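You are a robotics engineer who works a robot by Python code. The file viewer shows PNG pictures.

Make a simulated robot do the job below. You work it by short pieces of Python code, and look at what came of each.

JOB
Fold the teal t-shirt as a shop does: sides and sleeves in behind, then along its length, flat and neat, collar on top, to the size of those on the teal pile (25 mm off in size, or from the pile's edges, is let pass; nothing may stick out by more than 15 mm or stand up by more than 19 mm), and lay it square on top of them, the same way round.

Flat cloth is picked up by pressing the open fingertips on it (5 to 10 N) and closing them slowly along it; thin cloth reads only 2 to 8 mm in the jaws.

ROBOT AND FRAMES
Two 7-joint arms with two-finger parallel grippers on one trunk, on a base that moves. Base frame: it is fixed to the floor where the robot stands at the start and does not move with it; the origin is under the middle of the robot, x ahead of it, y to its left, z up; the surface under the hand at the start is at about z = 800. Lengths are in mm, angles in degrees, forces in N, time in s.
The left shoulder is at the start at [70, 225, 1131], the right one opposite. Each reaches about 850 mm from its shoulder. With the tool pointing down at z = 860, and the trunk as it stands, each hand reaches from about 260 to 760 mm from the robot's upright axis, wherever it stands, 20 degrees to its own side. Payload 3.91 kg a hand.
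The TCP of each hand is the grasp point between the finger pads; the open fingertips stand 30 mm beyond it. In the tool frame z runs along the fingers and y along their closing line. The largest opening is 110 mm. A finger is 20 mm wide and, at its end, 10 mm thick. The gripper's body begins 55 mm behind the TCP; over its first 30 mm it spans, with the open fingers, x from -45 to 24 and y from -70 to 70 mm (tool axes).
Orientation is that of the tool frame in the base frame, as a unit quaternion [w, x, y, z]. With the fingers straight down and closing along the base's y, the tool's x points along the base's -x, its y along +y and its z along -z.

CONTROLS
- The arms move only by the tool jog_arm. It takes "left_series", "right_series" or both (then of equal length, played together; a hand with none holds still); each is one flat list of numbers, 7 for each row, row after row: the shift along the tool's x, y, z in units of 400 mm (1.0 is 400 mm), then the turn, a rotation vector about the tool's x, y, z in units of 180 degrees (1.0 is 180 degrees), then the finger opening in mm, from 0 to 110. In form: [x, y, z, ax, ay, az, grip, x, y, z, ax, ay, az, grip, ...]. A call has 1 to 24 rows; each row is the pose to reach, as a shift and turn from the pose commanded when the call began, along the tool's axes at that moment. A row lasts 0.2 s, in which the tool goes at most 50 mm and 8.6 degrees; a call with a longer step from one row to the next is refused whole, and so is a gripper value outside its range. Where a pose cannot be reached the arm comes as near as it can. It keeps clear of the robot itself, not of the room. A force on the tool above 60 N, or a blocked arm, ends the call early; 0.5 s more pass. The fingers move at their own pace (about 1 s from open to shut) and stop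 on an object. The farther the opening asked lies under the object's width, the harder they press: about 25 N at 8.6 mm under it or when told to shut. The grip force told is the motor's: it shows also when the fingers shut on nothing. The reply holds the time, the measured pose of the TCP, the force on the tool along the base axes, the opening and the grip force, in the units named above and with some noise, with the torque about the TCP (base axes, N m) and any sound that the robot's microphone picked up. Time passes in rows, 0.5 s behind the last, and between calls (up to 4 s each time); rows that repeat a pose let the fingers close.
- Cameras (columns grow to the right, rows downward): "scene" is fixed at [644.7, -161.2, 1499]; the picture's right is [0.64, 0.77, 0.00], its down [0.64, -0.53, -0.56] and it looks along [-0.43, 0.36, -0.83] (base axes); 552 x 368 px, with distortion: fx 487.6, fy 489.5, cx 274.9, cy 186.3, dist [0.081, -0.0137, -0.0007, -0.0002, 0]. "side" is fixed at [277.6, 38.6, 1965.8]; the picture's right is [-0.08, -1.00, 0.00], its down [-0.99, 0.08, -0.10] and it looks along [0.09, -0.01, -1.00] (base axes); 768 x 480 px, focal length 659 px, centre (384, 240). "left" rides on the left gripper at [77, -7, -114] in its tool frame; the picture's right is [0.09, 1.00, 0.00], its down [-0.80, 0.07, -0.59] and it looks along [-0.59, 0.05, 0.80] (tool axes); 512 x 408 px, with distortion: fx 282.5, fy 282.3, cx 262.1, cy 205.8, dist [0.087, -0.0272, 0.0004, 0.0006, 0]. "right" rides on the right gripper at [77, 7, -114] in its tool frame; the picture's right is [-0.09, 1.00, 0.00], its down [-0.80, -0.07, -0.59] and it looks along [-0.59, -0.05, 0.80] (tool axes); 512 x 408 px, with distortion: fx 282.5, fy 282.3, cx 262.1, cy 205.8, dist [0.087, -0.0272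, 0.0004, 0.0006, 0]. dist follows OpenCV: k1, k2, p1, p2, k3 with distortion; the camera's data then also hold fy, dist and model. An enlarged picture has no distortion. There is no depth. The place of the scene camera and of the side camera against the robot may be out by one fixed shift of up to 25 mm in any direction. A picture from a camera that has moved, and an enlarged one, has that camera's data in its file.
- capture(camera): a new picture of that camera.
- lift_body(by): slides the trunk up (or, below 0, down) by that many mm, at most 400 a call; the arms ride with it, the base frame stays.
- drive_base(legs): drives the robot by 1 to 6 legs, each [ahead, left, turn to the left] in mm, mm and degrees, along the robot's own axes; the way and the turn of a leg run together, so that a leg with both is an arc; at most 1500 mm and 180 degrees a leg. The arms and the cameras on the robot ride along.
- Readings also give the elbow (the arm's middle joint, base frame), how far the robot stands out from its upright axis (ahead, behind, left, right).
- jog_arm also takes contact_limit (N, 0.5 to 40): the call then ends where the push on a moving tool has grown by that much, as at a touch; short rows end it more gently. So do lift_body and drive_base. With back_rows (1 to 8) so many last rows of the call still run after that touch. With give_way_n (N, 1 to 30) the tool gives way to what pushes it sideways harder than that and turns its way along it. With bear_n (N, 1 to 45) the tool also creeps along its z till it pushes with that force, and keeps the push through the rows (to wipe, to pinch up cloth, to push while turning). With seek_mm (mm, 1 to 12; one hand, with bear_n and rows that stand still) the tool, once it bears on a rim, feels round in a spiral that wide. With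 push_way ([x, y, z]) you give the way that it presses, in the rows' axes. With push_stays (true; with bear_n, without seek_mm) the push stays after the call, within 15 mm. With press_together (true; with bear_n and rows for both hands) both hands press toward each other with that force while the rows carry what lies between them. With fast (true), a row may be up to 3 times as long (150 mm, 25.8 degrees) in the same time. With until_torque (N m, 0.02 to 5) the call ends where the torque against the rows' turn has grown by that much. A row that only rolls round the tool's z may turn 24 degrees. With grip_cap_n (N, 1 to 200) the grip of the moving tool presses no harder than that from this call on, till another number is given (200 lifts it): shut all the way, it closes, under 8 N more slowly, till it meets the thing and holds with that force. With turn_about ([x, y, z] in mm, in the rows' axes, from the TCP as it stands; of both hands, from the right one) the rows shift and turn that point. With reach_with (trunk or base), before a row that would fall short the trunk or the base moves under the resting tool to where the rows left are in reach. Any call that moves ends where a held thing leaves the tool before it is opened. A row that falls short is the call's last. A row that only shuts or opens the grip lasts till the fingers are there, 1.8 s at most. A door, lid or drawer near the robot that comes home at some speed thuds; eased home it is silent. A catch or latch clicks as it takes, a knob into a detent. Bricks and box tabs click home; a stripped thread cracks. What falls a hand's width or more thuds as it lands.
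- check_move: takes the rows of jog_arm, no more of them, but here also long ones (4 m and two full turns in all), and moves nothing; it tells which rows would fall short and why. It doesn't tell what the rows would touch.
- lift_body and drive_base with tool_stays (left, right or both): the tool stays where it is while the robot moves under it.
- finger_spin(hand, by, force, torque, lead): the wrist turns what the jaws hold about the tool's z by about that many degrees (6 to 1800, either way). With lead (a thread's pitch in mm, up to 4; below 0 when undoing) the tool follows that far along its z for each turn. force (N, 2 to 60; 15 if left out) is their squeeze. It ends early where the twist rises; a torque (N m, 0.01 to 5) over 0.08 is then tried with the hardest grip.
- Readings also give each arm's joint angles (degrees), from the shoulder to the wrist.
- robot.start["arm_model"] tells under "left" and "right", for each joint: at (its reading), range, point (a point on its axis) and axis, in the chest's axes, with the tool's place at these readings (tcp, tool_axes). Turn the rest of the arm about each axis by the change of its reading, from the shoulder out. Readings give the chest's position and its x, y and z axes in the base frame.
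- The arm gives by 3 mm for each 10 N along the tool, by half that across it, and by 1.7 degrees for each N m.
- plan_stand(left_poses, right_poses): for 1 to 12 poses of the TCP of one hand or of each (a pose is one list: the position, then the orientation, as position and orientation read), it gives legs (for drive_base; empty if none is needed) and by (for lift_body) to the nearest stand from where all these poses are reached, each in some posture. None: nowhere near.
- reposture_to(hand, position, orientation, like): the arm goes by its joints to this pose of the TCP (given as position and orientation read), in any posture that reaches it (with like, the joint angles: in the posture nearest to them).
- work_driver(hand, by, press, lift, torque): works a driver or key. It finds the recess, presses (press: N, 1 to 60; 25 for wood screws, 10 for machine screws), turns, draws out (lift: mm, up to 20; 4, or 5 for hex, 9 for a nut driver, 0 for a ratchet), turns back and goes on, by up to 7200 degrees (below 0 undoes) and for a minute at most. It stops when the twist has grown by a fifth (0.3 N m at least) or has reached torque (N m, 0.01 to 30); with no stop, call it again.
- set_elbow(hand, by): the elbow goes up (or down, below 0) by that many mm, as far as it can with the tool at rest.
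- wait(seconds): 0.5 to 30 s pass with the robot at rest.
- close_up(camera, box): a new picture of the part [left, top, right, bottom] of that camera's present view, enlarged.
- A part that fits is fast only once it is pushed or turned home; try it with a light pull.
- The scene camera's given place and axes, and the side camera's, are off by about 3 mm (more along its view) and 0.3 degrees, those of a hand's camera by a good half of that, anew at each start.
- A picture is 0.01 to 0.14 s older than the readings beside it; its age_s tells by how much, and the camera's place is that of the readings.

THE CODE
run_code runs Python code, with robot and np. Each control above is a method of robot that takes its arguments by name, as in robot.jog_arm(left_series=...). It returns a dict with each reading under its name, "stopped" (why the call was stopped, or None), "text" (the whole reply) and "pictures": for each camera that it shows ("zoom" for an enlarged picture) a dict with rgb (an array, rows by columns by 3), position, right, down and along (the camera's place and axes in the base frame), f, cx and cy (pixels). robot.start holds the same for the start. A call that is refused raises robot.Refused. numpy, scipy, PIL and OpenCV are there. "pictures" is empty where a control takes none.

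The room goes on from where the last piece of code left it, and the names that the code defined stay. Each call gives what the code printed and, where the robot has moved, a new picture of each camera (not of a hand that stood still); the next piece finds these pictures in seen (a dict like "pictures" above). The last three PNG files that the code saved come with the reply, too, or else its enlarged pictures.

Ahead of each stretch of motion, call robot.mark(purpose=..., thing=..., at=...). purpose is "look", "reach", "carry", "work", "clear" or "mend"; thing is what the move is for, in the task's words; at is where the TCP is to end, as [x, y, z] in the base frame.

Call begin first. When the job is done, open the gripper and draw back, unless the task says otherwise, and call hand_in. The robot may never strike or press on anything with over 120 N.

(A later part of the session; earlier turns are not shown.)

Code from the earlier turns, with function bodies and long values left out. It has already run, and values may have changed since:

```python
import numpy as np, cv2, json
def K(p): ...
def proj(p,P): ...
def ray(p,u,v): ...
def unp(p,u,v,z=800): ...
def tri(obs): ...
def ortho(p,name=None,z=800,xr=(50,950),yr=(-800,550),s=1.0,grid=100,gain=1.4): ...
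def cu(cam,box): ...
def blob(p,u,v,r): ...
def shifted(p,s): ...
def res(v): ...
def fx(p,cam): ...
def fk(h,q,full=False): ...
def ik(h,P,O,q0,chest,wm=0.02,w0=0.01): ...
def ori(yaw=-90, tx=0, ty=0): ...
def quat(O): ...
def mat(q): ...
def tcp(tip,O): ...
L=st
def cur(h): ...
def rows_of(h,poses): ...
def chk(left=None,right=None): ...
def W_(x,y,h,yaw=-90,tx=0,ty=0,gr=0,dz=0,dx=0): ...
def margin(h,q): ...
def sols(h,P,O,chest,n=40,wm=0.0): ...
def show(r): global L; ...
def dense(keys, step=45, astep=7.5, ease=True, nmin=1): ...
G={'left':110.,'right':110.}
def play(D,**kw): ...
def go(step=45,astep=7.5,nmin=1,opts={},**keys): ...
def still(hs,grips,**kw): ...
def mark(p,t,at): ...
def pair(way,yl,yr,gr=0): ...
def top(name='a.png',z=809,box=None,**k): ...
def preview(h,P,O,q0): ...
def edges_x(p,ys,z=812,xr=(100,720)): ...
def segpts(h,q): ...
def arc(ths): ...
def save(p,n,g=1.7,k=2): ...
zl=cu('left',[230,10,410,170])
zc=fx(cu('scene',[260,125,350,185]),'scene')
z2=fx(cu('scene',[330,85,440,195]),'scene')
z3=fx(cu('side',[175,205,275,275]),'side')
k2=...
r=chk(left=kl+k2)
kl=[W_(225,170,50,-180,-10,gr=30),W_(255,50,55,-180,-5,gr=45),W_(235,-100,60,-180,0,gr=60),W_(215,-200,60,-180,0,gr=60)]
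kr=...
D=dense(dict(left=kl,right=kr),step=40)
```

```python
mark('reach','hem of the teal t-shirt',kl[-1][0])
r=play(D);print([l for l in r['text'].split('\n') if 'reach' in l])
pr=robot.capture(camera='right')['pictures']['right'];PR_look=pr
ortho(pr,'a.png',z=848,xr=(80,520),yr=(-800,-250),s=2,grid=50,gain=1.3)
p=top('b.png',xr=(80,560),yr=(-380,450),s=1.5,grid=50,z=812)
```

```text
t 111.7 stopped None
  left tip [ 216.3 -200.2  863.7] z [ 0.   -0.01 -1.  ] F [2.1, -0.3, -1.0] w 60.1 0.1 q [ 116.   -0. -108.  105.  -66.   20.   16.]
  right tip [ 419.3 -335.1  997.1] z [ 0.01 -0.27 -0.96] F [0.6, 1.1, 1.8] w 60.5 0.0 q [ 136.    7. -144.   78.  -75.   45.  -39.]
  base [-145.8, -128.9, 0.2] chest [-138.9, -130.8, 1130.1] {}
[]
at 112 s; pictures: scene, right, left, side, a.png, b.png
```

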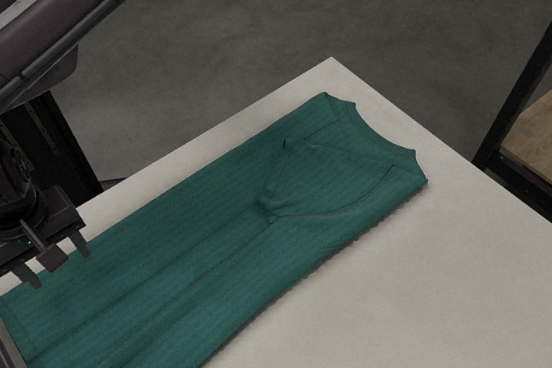

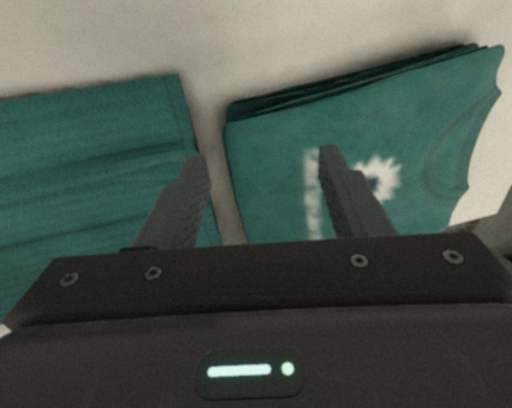

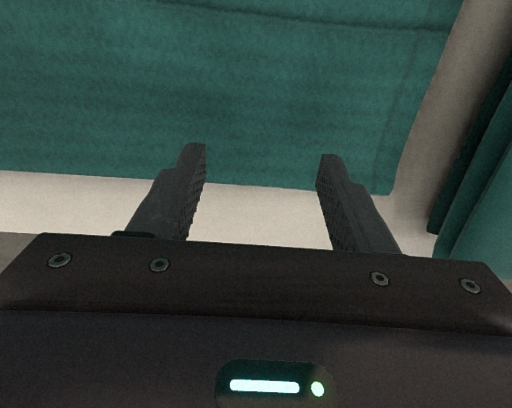

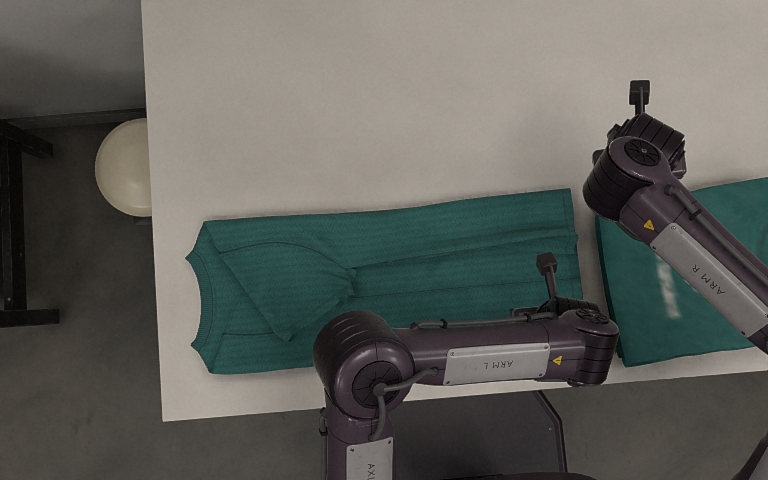

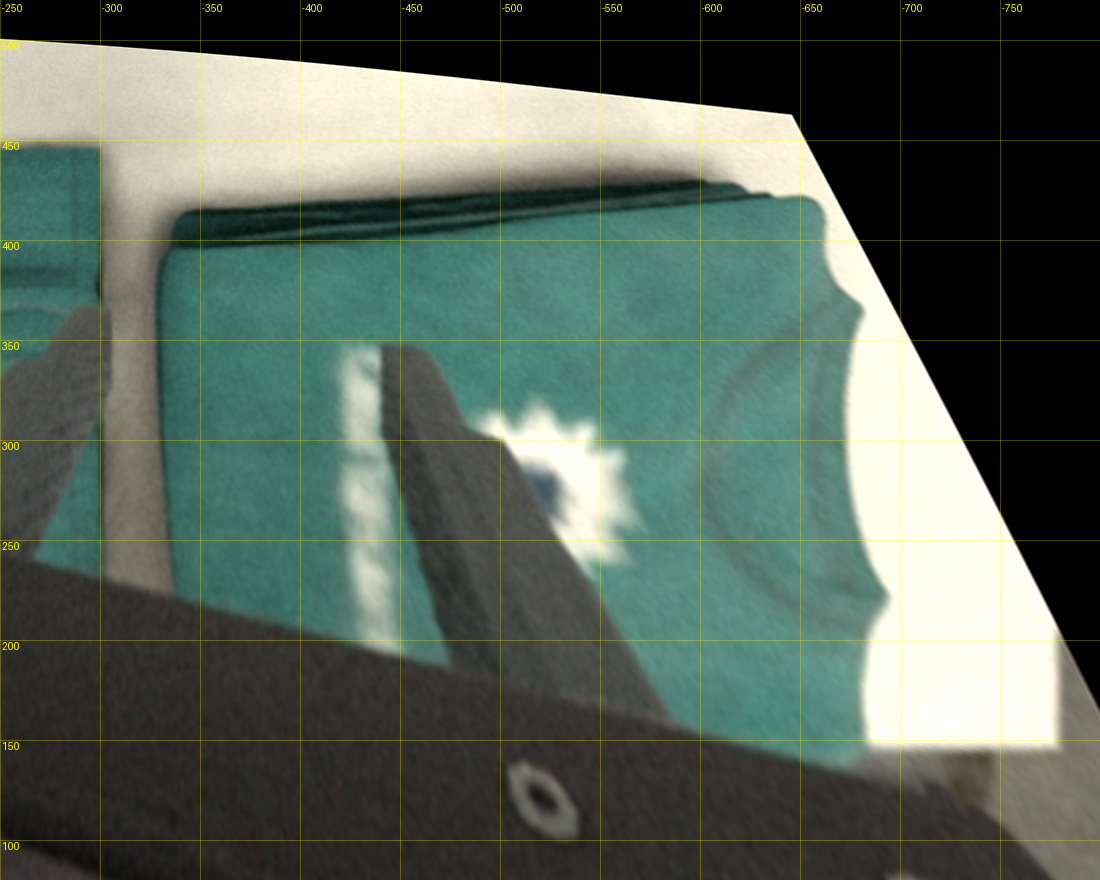

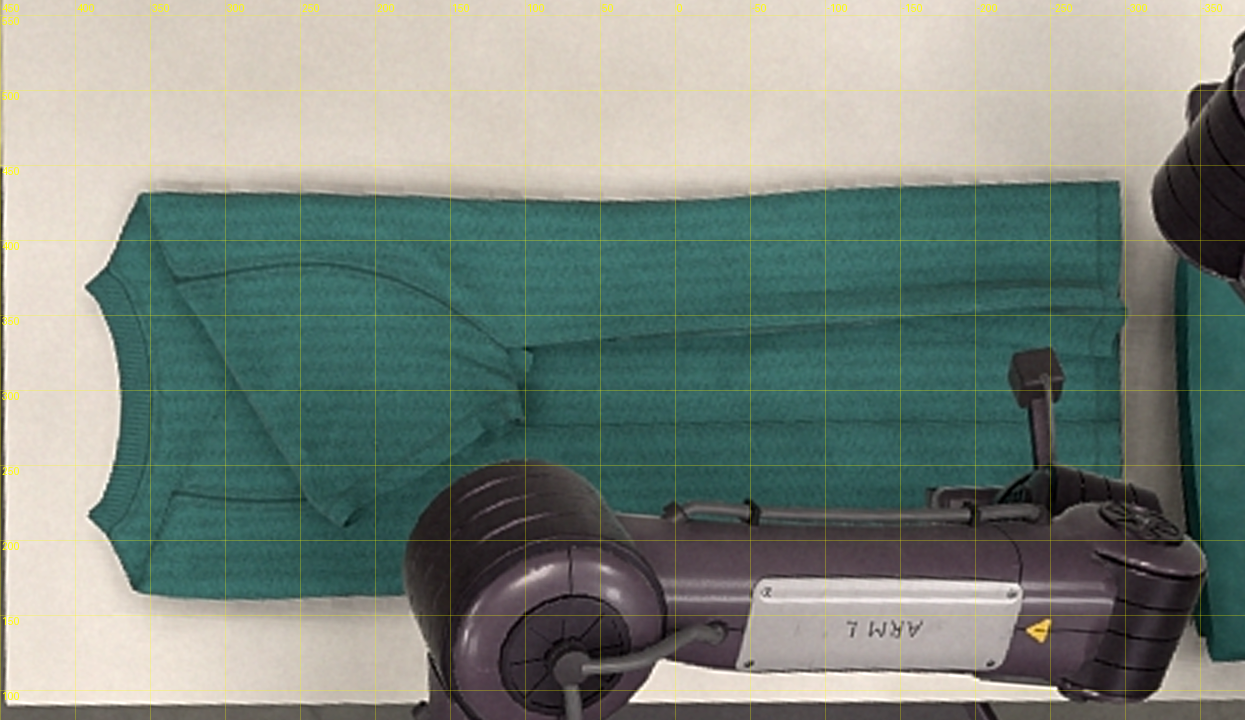

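```python
XN,XF=206,396
kl=[W_(210,-240,45,-180,gr=58),W_(XN,-259,30,-180,gr=58),W_(XN,-259,14,-180,gr=58)]
kr=[W_(406,-285,110,180,0,-7,gr=58),W_(XF,-256,45,180,gr=58),W_(XF,-256,14,180,gr=58)]
D=dense(dict(left=kl,right=kr),step=32)
r=chk(D['left'],D['right'])
if 'every row' in r['text']:
    mark('reach','hem of the teal t-shirt',W_(XN,-259,3,-180)[0])
    play(D)
    still(('left','right'),[58]*7,bear_n=8.5)
```

```text
every row is in reach
t 113.7 stopped None
  left tip [ 205.8 -259.2  815. ] z [-0.01  0.   -1.  ] F [0.9, -2.3, -1.5] w 60.1 0.0 q [ 111.  -14. -111.   93.  -63.   19.   18.]
  right tip [ 395.8 -256.8  815.6] z [-0.  0. -1.] F [-0.1, 1.7, -0.2] w 57.5 0.0 q [ 111.   20. -127.   86.  -62.   22.  -25.]
  base [-145.7, -128.9, 0.2] chest [-138.6, -131.6, 1131.2] {}
t 115.2 stopped None
  left tip [ 206.1 -259.2  804.9] z [-0. -0. -1.] F [2.2, 0.4, 8.7] w 58.1 0.0 q [ 109.  -14. -112.   93.  -62.   18.   17.]
  right tip [ 395.3 -256.2  804.2] z [-0. -0. -1.] F [-2.5, 1.3, 10.7] w 57.5 0.0 q [ 110.   20. -127.   86.  -61.   21.  -25.]
  base [-145.8, -128.9, 0.2] chest [-141.0, -130.8, 1131.4] {'left_mean force': [1.97, -0.53, 3.6], 'right_mean force': [-1.09, 1.74, 3.57]}
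at 115 s; pictures: scene, right, left, side
```

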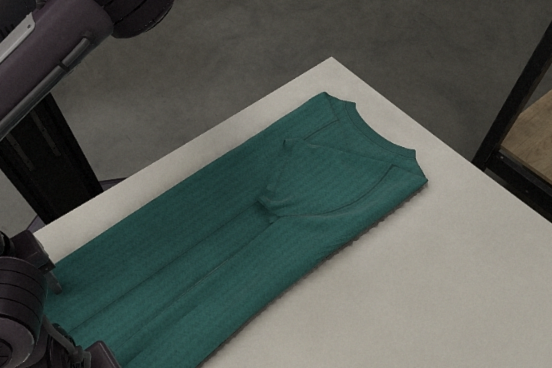

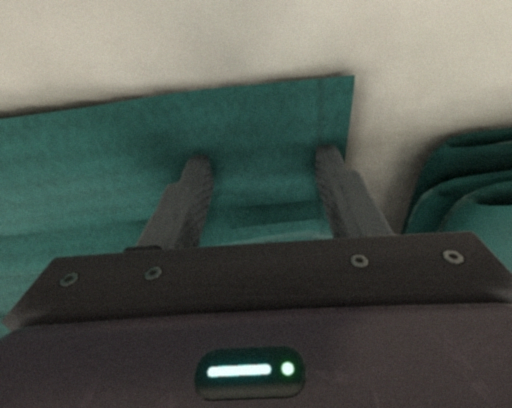

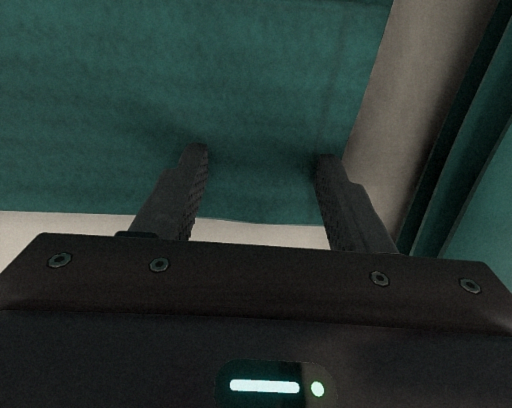

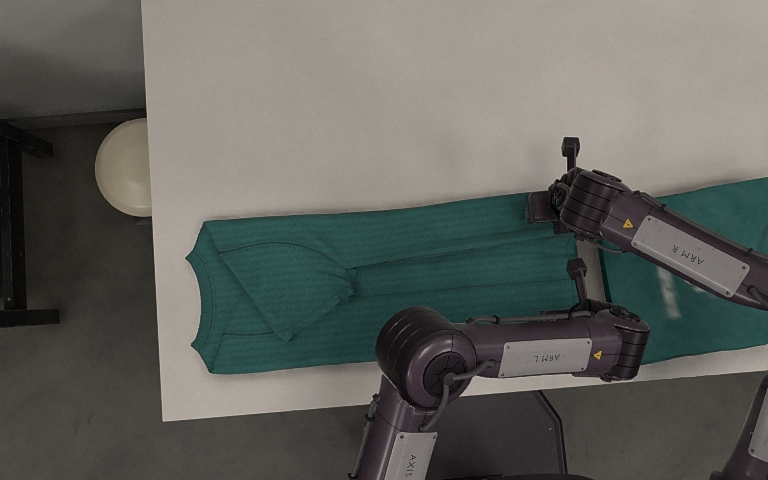

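```python
mark('work','hem of the teal t-shirt',cur('left')[0])
still(('left','right'),[51,44,37,30,23,16,8,0,0],bear_n=8.5)
save(cu('left',[150,40,390,240]),'a.png',k=1.5);save(cu('right',[150,40,390,240]),'b.png',k=1.5)
p=top('c.png',xr=(80,560),yr=(-380,450),s=1.5,grid=50,z=808)
```

```text
t 123.6 stopped None
  left tip [ 205.8 -259.   805. ] z [-0. -0. -1.] F [2.6, 0.1, 8.7] w 6.9 15.5 q [ 109.  -14. -112.   93.  -62.   17.   17.]
  right tip [ 395.5 -256.3  804.3] z [ 0. -0. -1.] F [-1.4, 0.9, 8.5] w 8.2 4.1 q [ 110.   20. -127.   86.  -61.   20.  -25.]
  base [-145.7, -128.9, 0.2] chest [-140.5, -131.0, 1131.2] {'left_mean force': [2.36, -0.26, 8.63], 'right_mean force': [-1.36, 1.25, 8.47]}
at 124 s; pictures: scene, right, left, side, a.png, b.png, c.png
```

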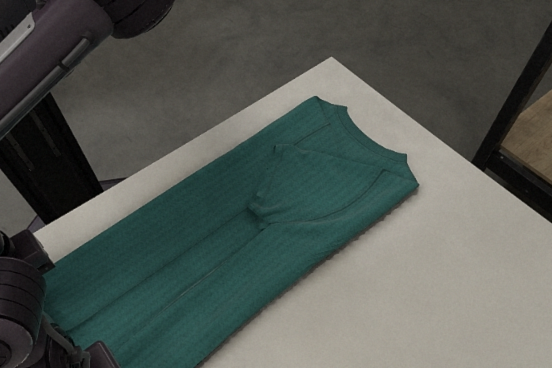

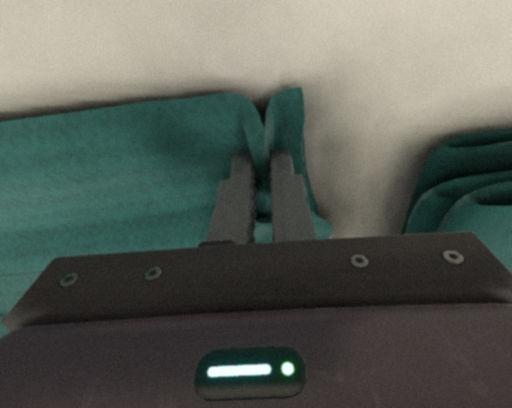

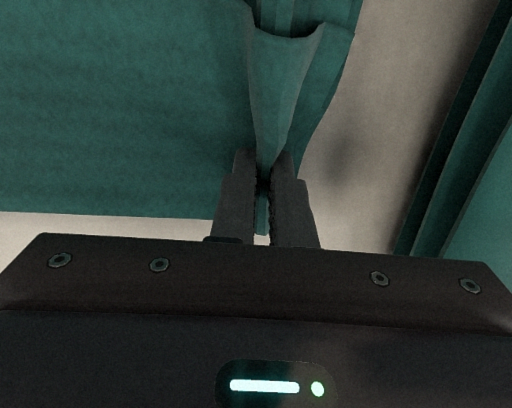

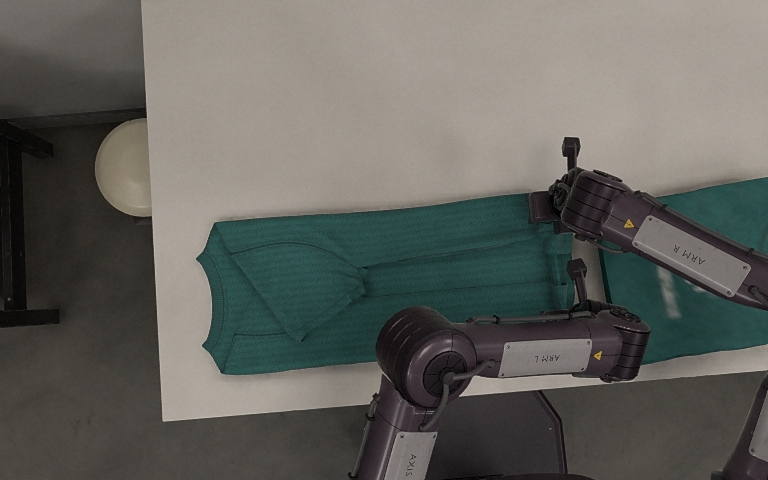

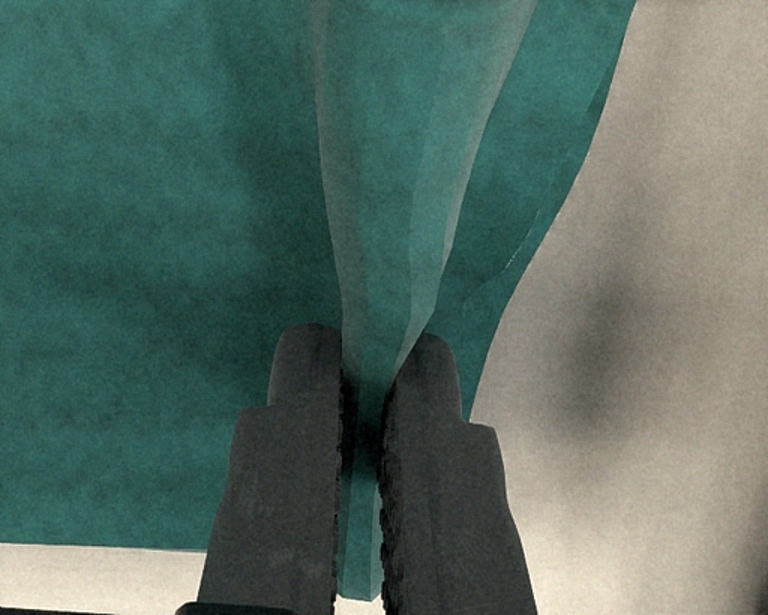

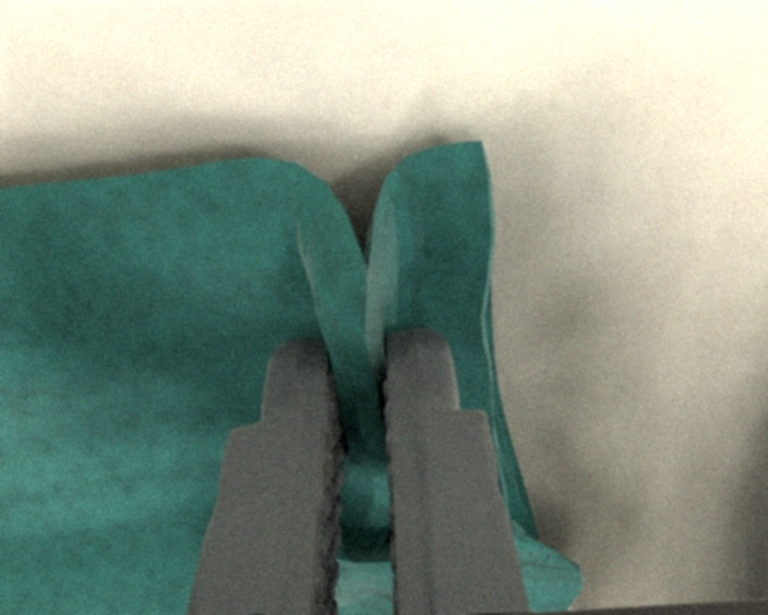

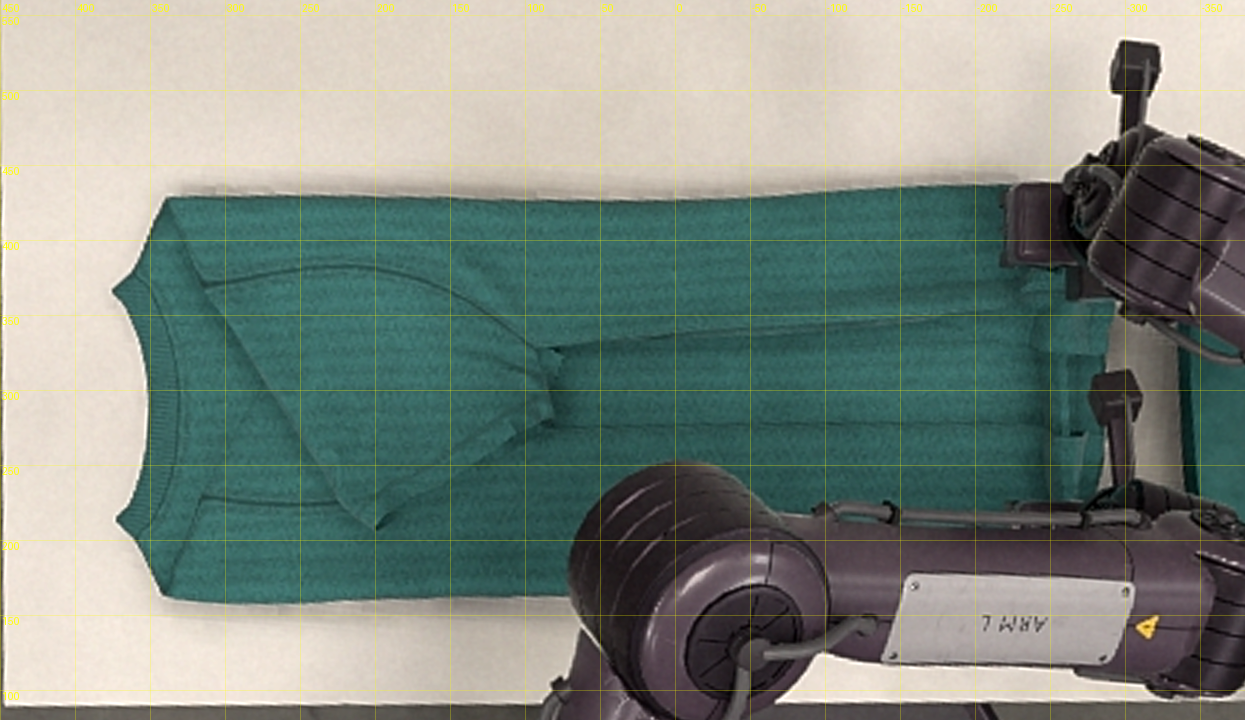

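```python
def two(way,xn=XN,xf=XF,gr=0):
    # way: (y,h,dx,ty)
    return dict(left=[W_(xn+w[2],w[0],w[1],-180,0,w[3] if len(w)>3 else 0,gr=gr) for w in way],right=[W_(xf+w[2],w[0],w[1],180,0,w[3] if len(w)>3 else 0,gr=gr) for w in way])
k=two([(-250,30,0),(-215,85,-1),(-165,130,-2)])
D=dense(k,step=20)
r=chk(D['left'],D['right'])
chk(**two([(195-360,130,-6),(250-360,75,-8),(284-360,25,-8)]))
if 'every row' in r['text']:
    mark('work','hem of the teal t-shirt',W_(198,284,25,-180)[0])
    play(D)
```

```text
every row is in reach
every row is in reach
t 126.5 stopped None
  left tip [ 204.3 -165.8  928.8] z [-0.  0. -1.] F [1.9, 0.8, -0.4] w 6.8 15.1 q [ 123.    8. -102.  112.  -71.   28.   15.]
  right tip [ 394.8 -165.2  928. ] z [-0.  0. -1.] F [-0.4, 1.3, 0.7] w 7.9 2.9 q [ 120.    8. -118.   78.  -73.   33.  -22.]
  base [-145.7, -128.9, 0.2] chest [-138.8, -130.4, 1130.8] {}
at 127 s; pictures: scene, right, left, side
```

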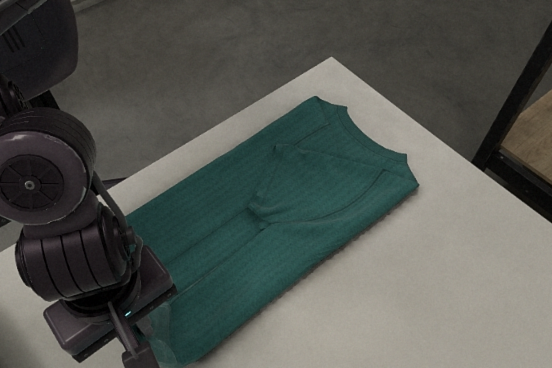

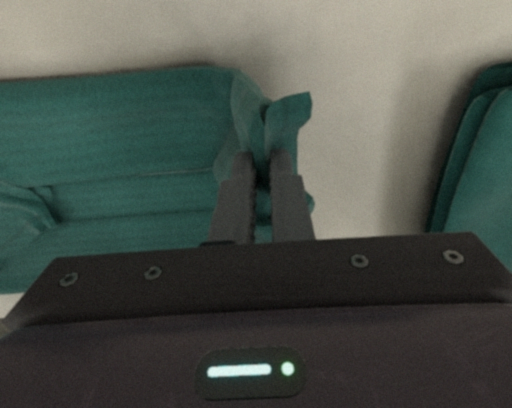

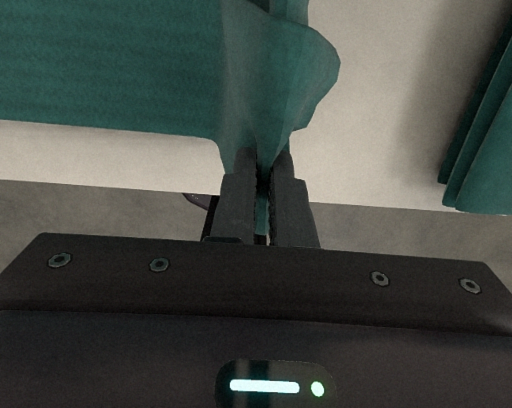

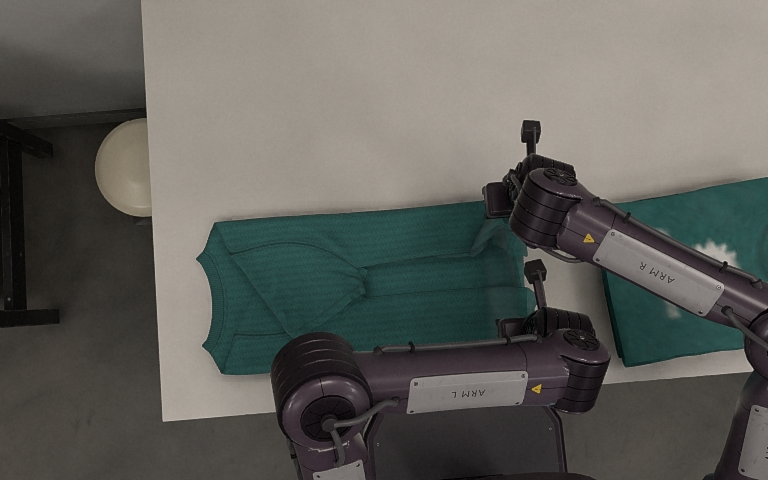

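```python
r=still(('left','right'),[0,0],grip_cap_n=25);print(r['text'])
```

```text
t 127.1 stopped None
  left tip [ 204.1 -165.7  928.7] z [-0.  0. -1.] F [1.7, 1.0, -0.3] w 6.8 15.7 q [ 123.    8. -102.  112.  -70.   28.   15.]
  right tip [ 394.7 -165.1  928. ] z [-0.  0. -1.] F [-0.4, 1.4, 0.8] w 7.9 3.1 q [ 120.    8. -118.   78.  -73.   33.  -22.]
  base [-145.7, -128.9, 0.2] chest [-138.9, -130.3, 1130.8] {'left_mean force': [1.8, 0.94, -0.37], 'right_mean force': [-0.43, 1.39, 0.74]}
time: 127.1
left_position: [204.2, -165.8, 958.7]
left_orientation: [-0.001, 1.0, -0.002, -0.001]
left_ft_force: [1.7, 1.0, -0.3]
left_mean force: [1.8, 0.94, -0.37]
left_wrist_torque: [-0.13, 0.3, 0.13]
left_width: 6.8
left_grasp_force: 15.7
left_joint angles: [123.3, 8.1, -101.8, 112.5, -70.5, 27.6, 15.3]
left_elbow: [178.0, 119.0, 1292.0]
right_position: [394.8, -165.2, 958.0]
right_orientation: [-0.001, 1.0, 0.0, -0.001]
right_ft_force: [-0.4, 1.4, 0.8]
right_mean force: [-0.43, 1.39, 0.74]
right_wrist_torque: [-0.33, -0.09, 0.05]
right_width: 7.9
right_grasp_force: 3.1
right_joint angles: [119.6, 8.4, -118.0, 78.4, -73.2, 33.1, -22.0]
right_elbow: [192.0, -380.0, 1271.0]
left joints allow a turn about the tool's z of: [200.0, -160.0]
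right joints allow a turn about the tool's z of: [200.0, -170.0]
trunk travel left (down, up): [-626.0, 314.0]
robot x, y, heading: [-145.7, -128.9, 0.2]
stands out: [640.0, 260.0, 310.0, 330.0]
chest position: [-138.9, -130.3, 1130.8]
chest axes: [[1.0, 0.0039, -0.0044], [-0.0039, 1.0, 0.0002], [0.0044, -0.0002, 1.0]]
at 127 s; pictures: scene, side
```

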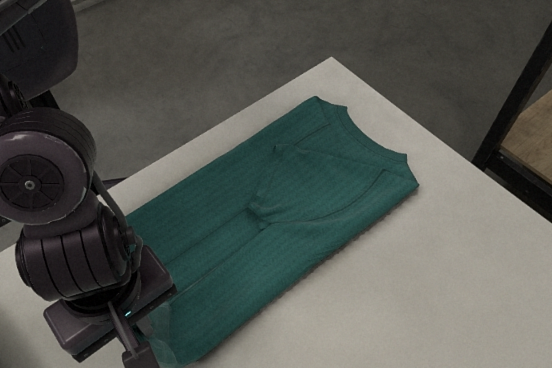

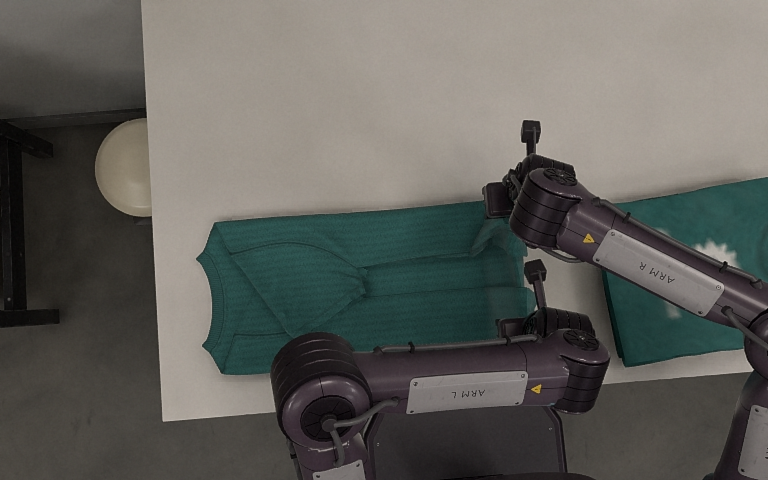

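```python
mark('work','hem of the teal t-shirt',W_(198,284,25,-180)[0])
show(robot.drive_base(legs=[[-3,345,0]]))
p=top('c.png',xr=(80,560),yr=(-380,450),s=1.5,grid=50,z=808)
```

```text
t 129.9 stopped None
  left tip [200.3 181.3 928.9] z [-0.  0. -1.] F [1.8, 1.0, -1.9] w 6.8 15.2 q [ 123.    8. -102.  112.  -70.   28.   15.]
  right tip [390.7 181.9 928. ] z [-0.  0. -1.] F [0.7, 1.0, -0.5] w 7.9 3.0 q [ 120.    8. -118.   78.  -73.   33.  -22.]
  base [-148.1, 216.5, 0.1] chest [-142.8, 216.8, 1130.8] {}
at 130 s; pictures: scene, right, left, side, c.png
```

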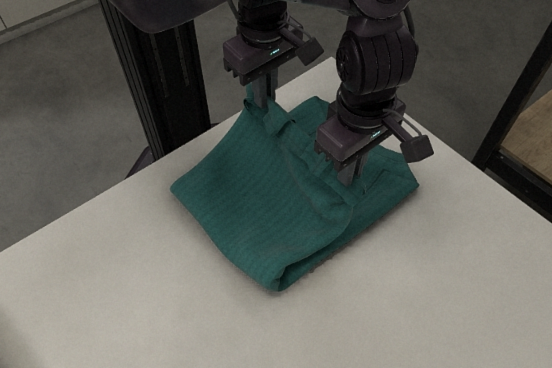

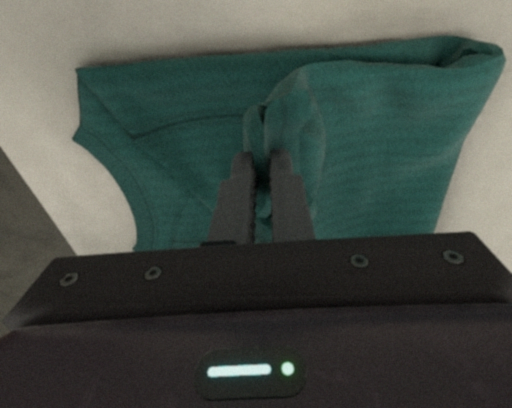

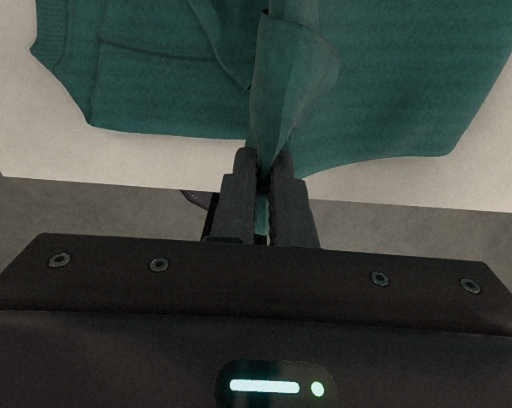

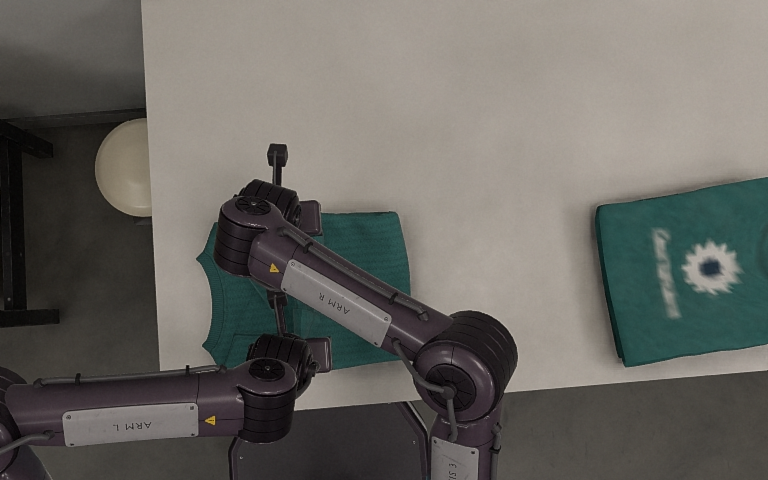

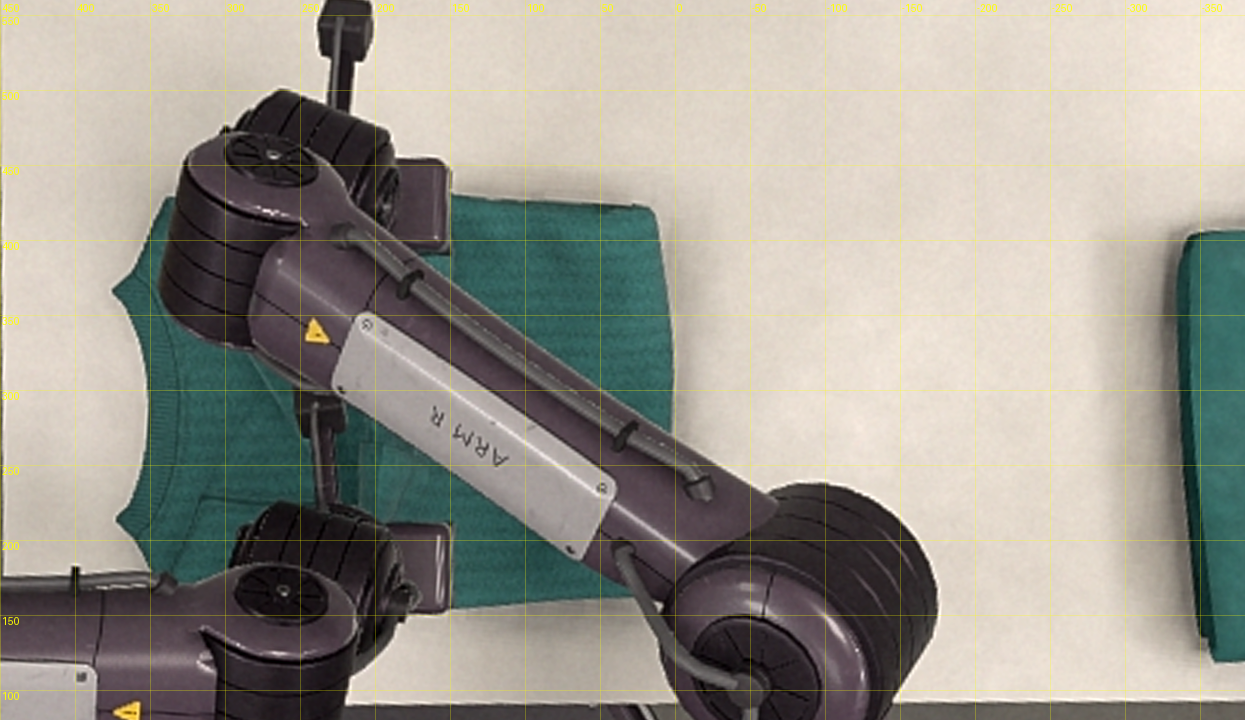

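```python
k=two([(222,92,-5),(255,55,-5),(272,28,-5)])
D=dense(k,step=16)
r=chk(D['left'],D['right'])
if 'every row' in r['text']:
    play(D,grip_cap_n=200)
    p=top('a.png',xr=(80,560),yr=(-100,450),s=1.5,grid=50,z=820)
    save(cu('scene',[160,70,440,310]),'b.png')
```

```text
every row is in reach
t 132.8 stopped None
  left tip [200.7 271.9 830.6] z [-0.  0. -1.] F [0.5, -0.4, -3.3] w 6.8 15.6 q [ 115.   21. -115.  124.  -64.   11.   10.]
  right tip [391.  271.4 830.7] z [-0.  0. -1.] F [0.4, 1.0, 1.5] w 7.9 2.6 q [ 106.   -8. -120.   64.  -68.   28.  -17.]
  base [-148.1, 216.6, 0.1] chest [-142.8, 217.3, 1130.6] {}
at 133 s; pictures: scene, right, left, side, a.png, b.png
```

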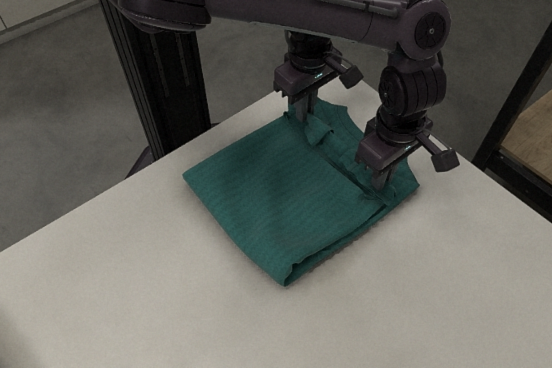

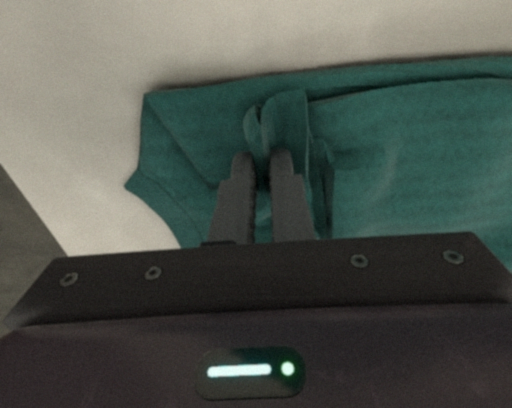

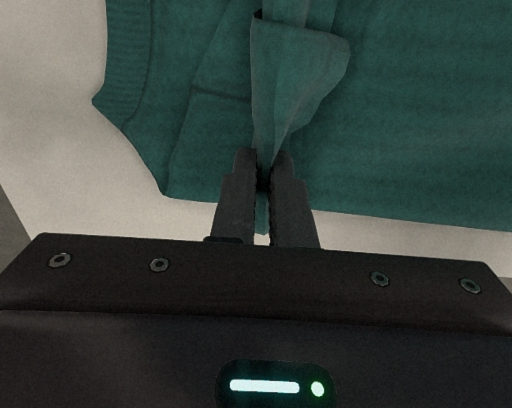

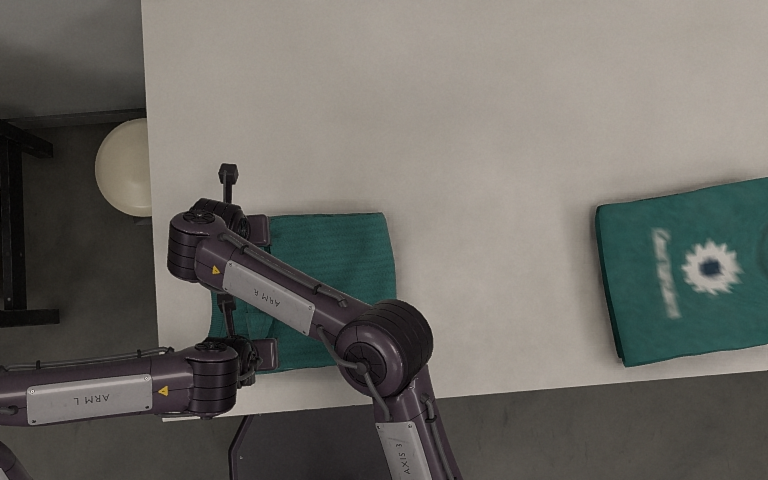

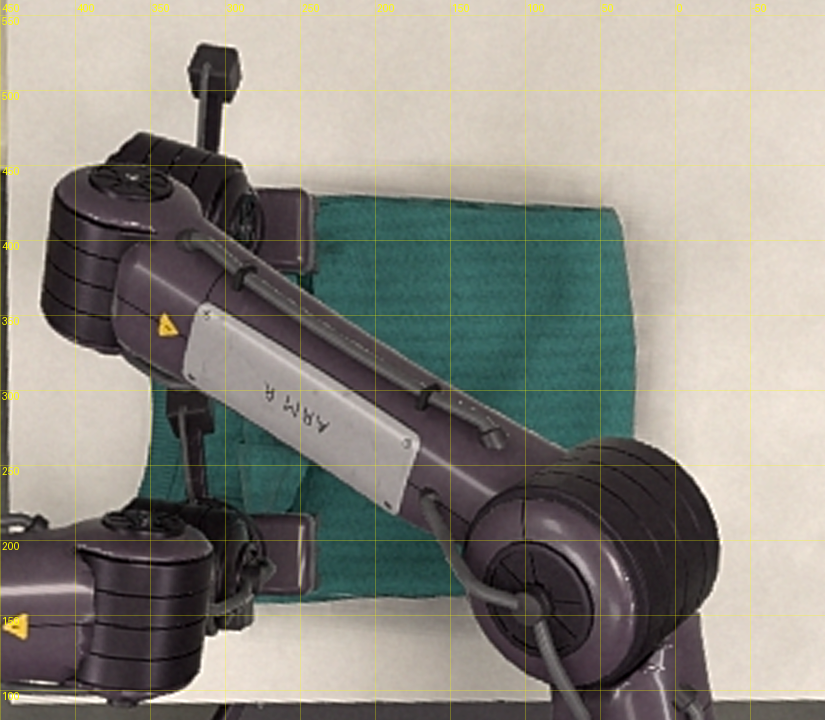

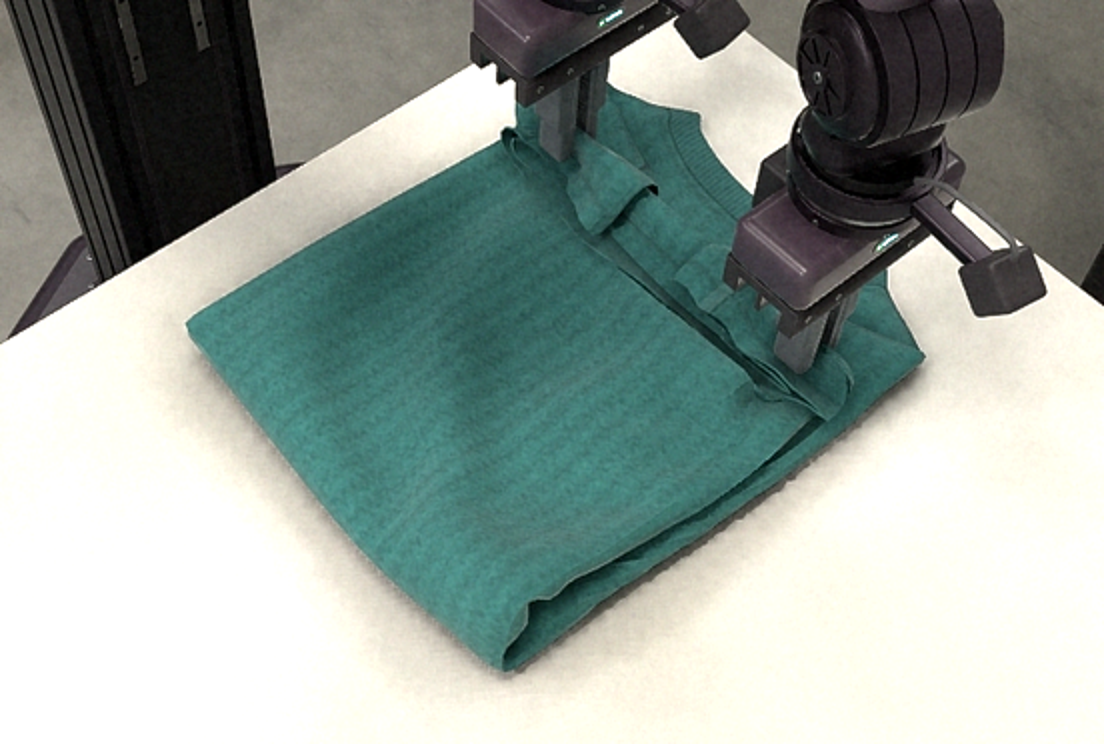

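```python
k=two([(292,29,-5),(312,34,-5),(316,55,-5),(300,85,-5)],gr=26)
D=dense(k,step=13)
r=chk(D['left'],D['right'])
if 'every row' in r['text']:
    mark('clear','hem of the teal t-shirt',k['left'][-1][0])
    still(('left','right'),[26])
    D=dense(k,step=13);play(D)
    save(cu('scene',[160,70,440,310]),'b.png')
```

```text
every row is in reach
t 134.6 stopped None
  left tip [200.7 272.4 830.3] z [-0. -0. -1.] F [0.3, -0.6, -2.9] w 25.9 0.1 q [ 115.   21. -115.  124.  -64.   11.   10.]
  right tip [390.8 271.6 830.4] z [-0.  0. -1.] F [0.9, 1.2, 1.8] w 25.9 0.0 q [ 106.   -8. -120.   64.  -68.   28.  -17.]
  base [-148.1, 216.6, 0.1] chest [-142.8, 217.4, 1130.6] {'left_mean force': [0.39, -0.74, -2.91], 'right_mean force': [0.77, 1.12, 1.77]}
t 136.8 stopped None
  left tip [201.3 299.6 887.3] z [ 0.  0. -1.] F [1.1, 1.4, -0.7] w 25.9 0.0 q [ 123.   29. -112.  128.  -68.   19.    7.]
  right tip [390.9 300.4 886.9] z [-0.  0. -1.] F [1.0, 1.6, 0.6] w 25.9 0.2 q [ 112.  -13. -118.   57.  -73.   35.  -19.]
  base [-148.1, 216.6, 0.1] chest [-143.0, 217.6, 1130.7] {}
at 137 s; pictures: scene, right, left, side, b.png
```

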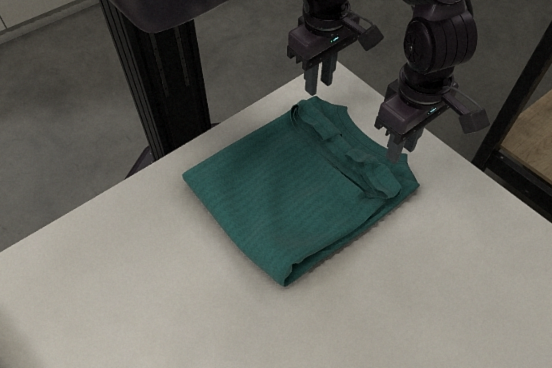

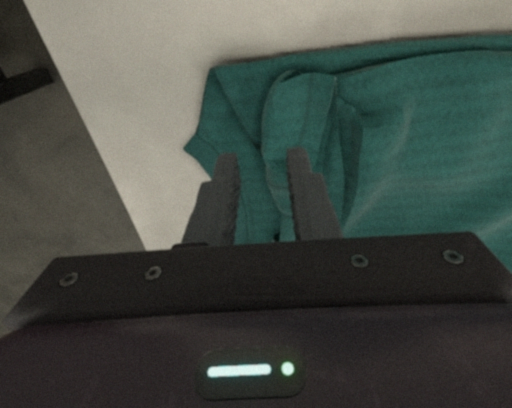

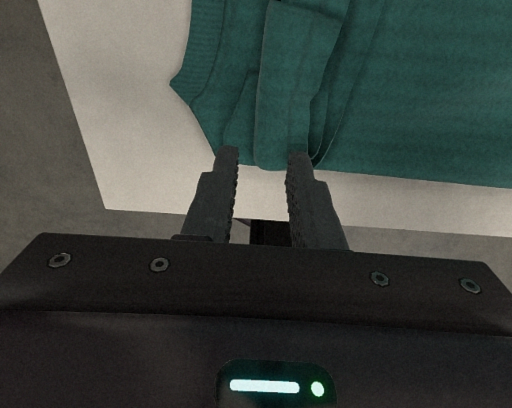

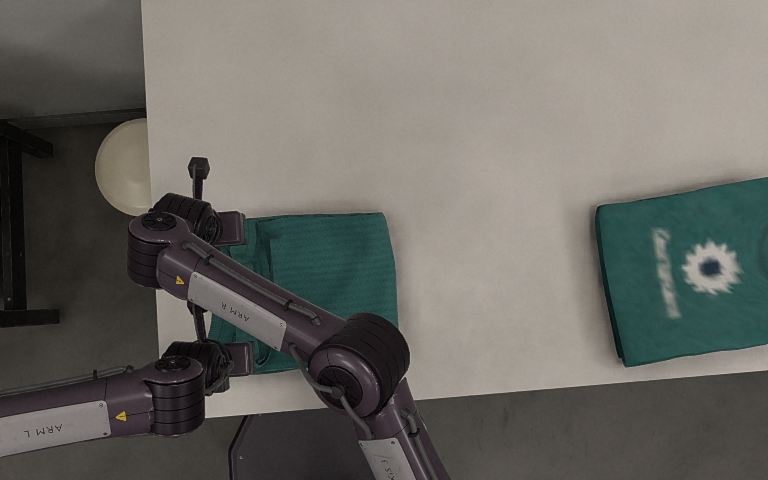

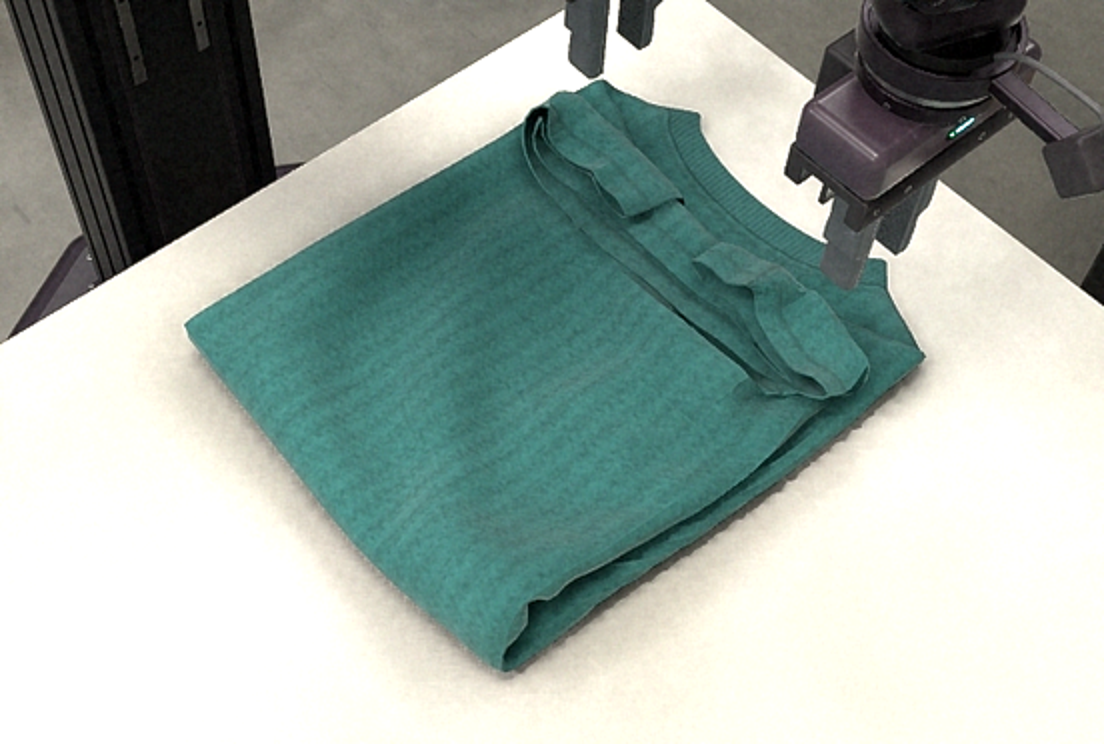

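```python
zr=cu('right',[200,30,420,250]);save(zr,'a.png',k=2)
zc=fx(cu('scene',[275,90,425,215]),'scene');save(zc,'b.png',k=2)
zl=cu('left',[190,0,410,190]);save(zl,'c.png',k=2)
```

```text
at 137 s; pictures: a.png, b.png, c.png
```

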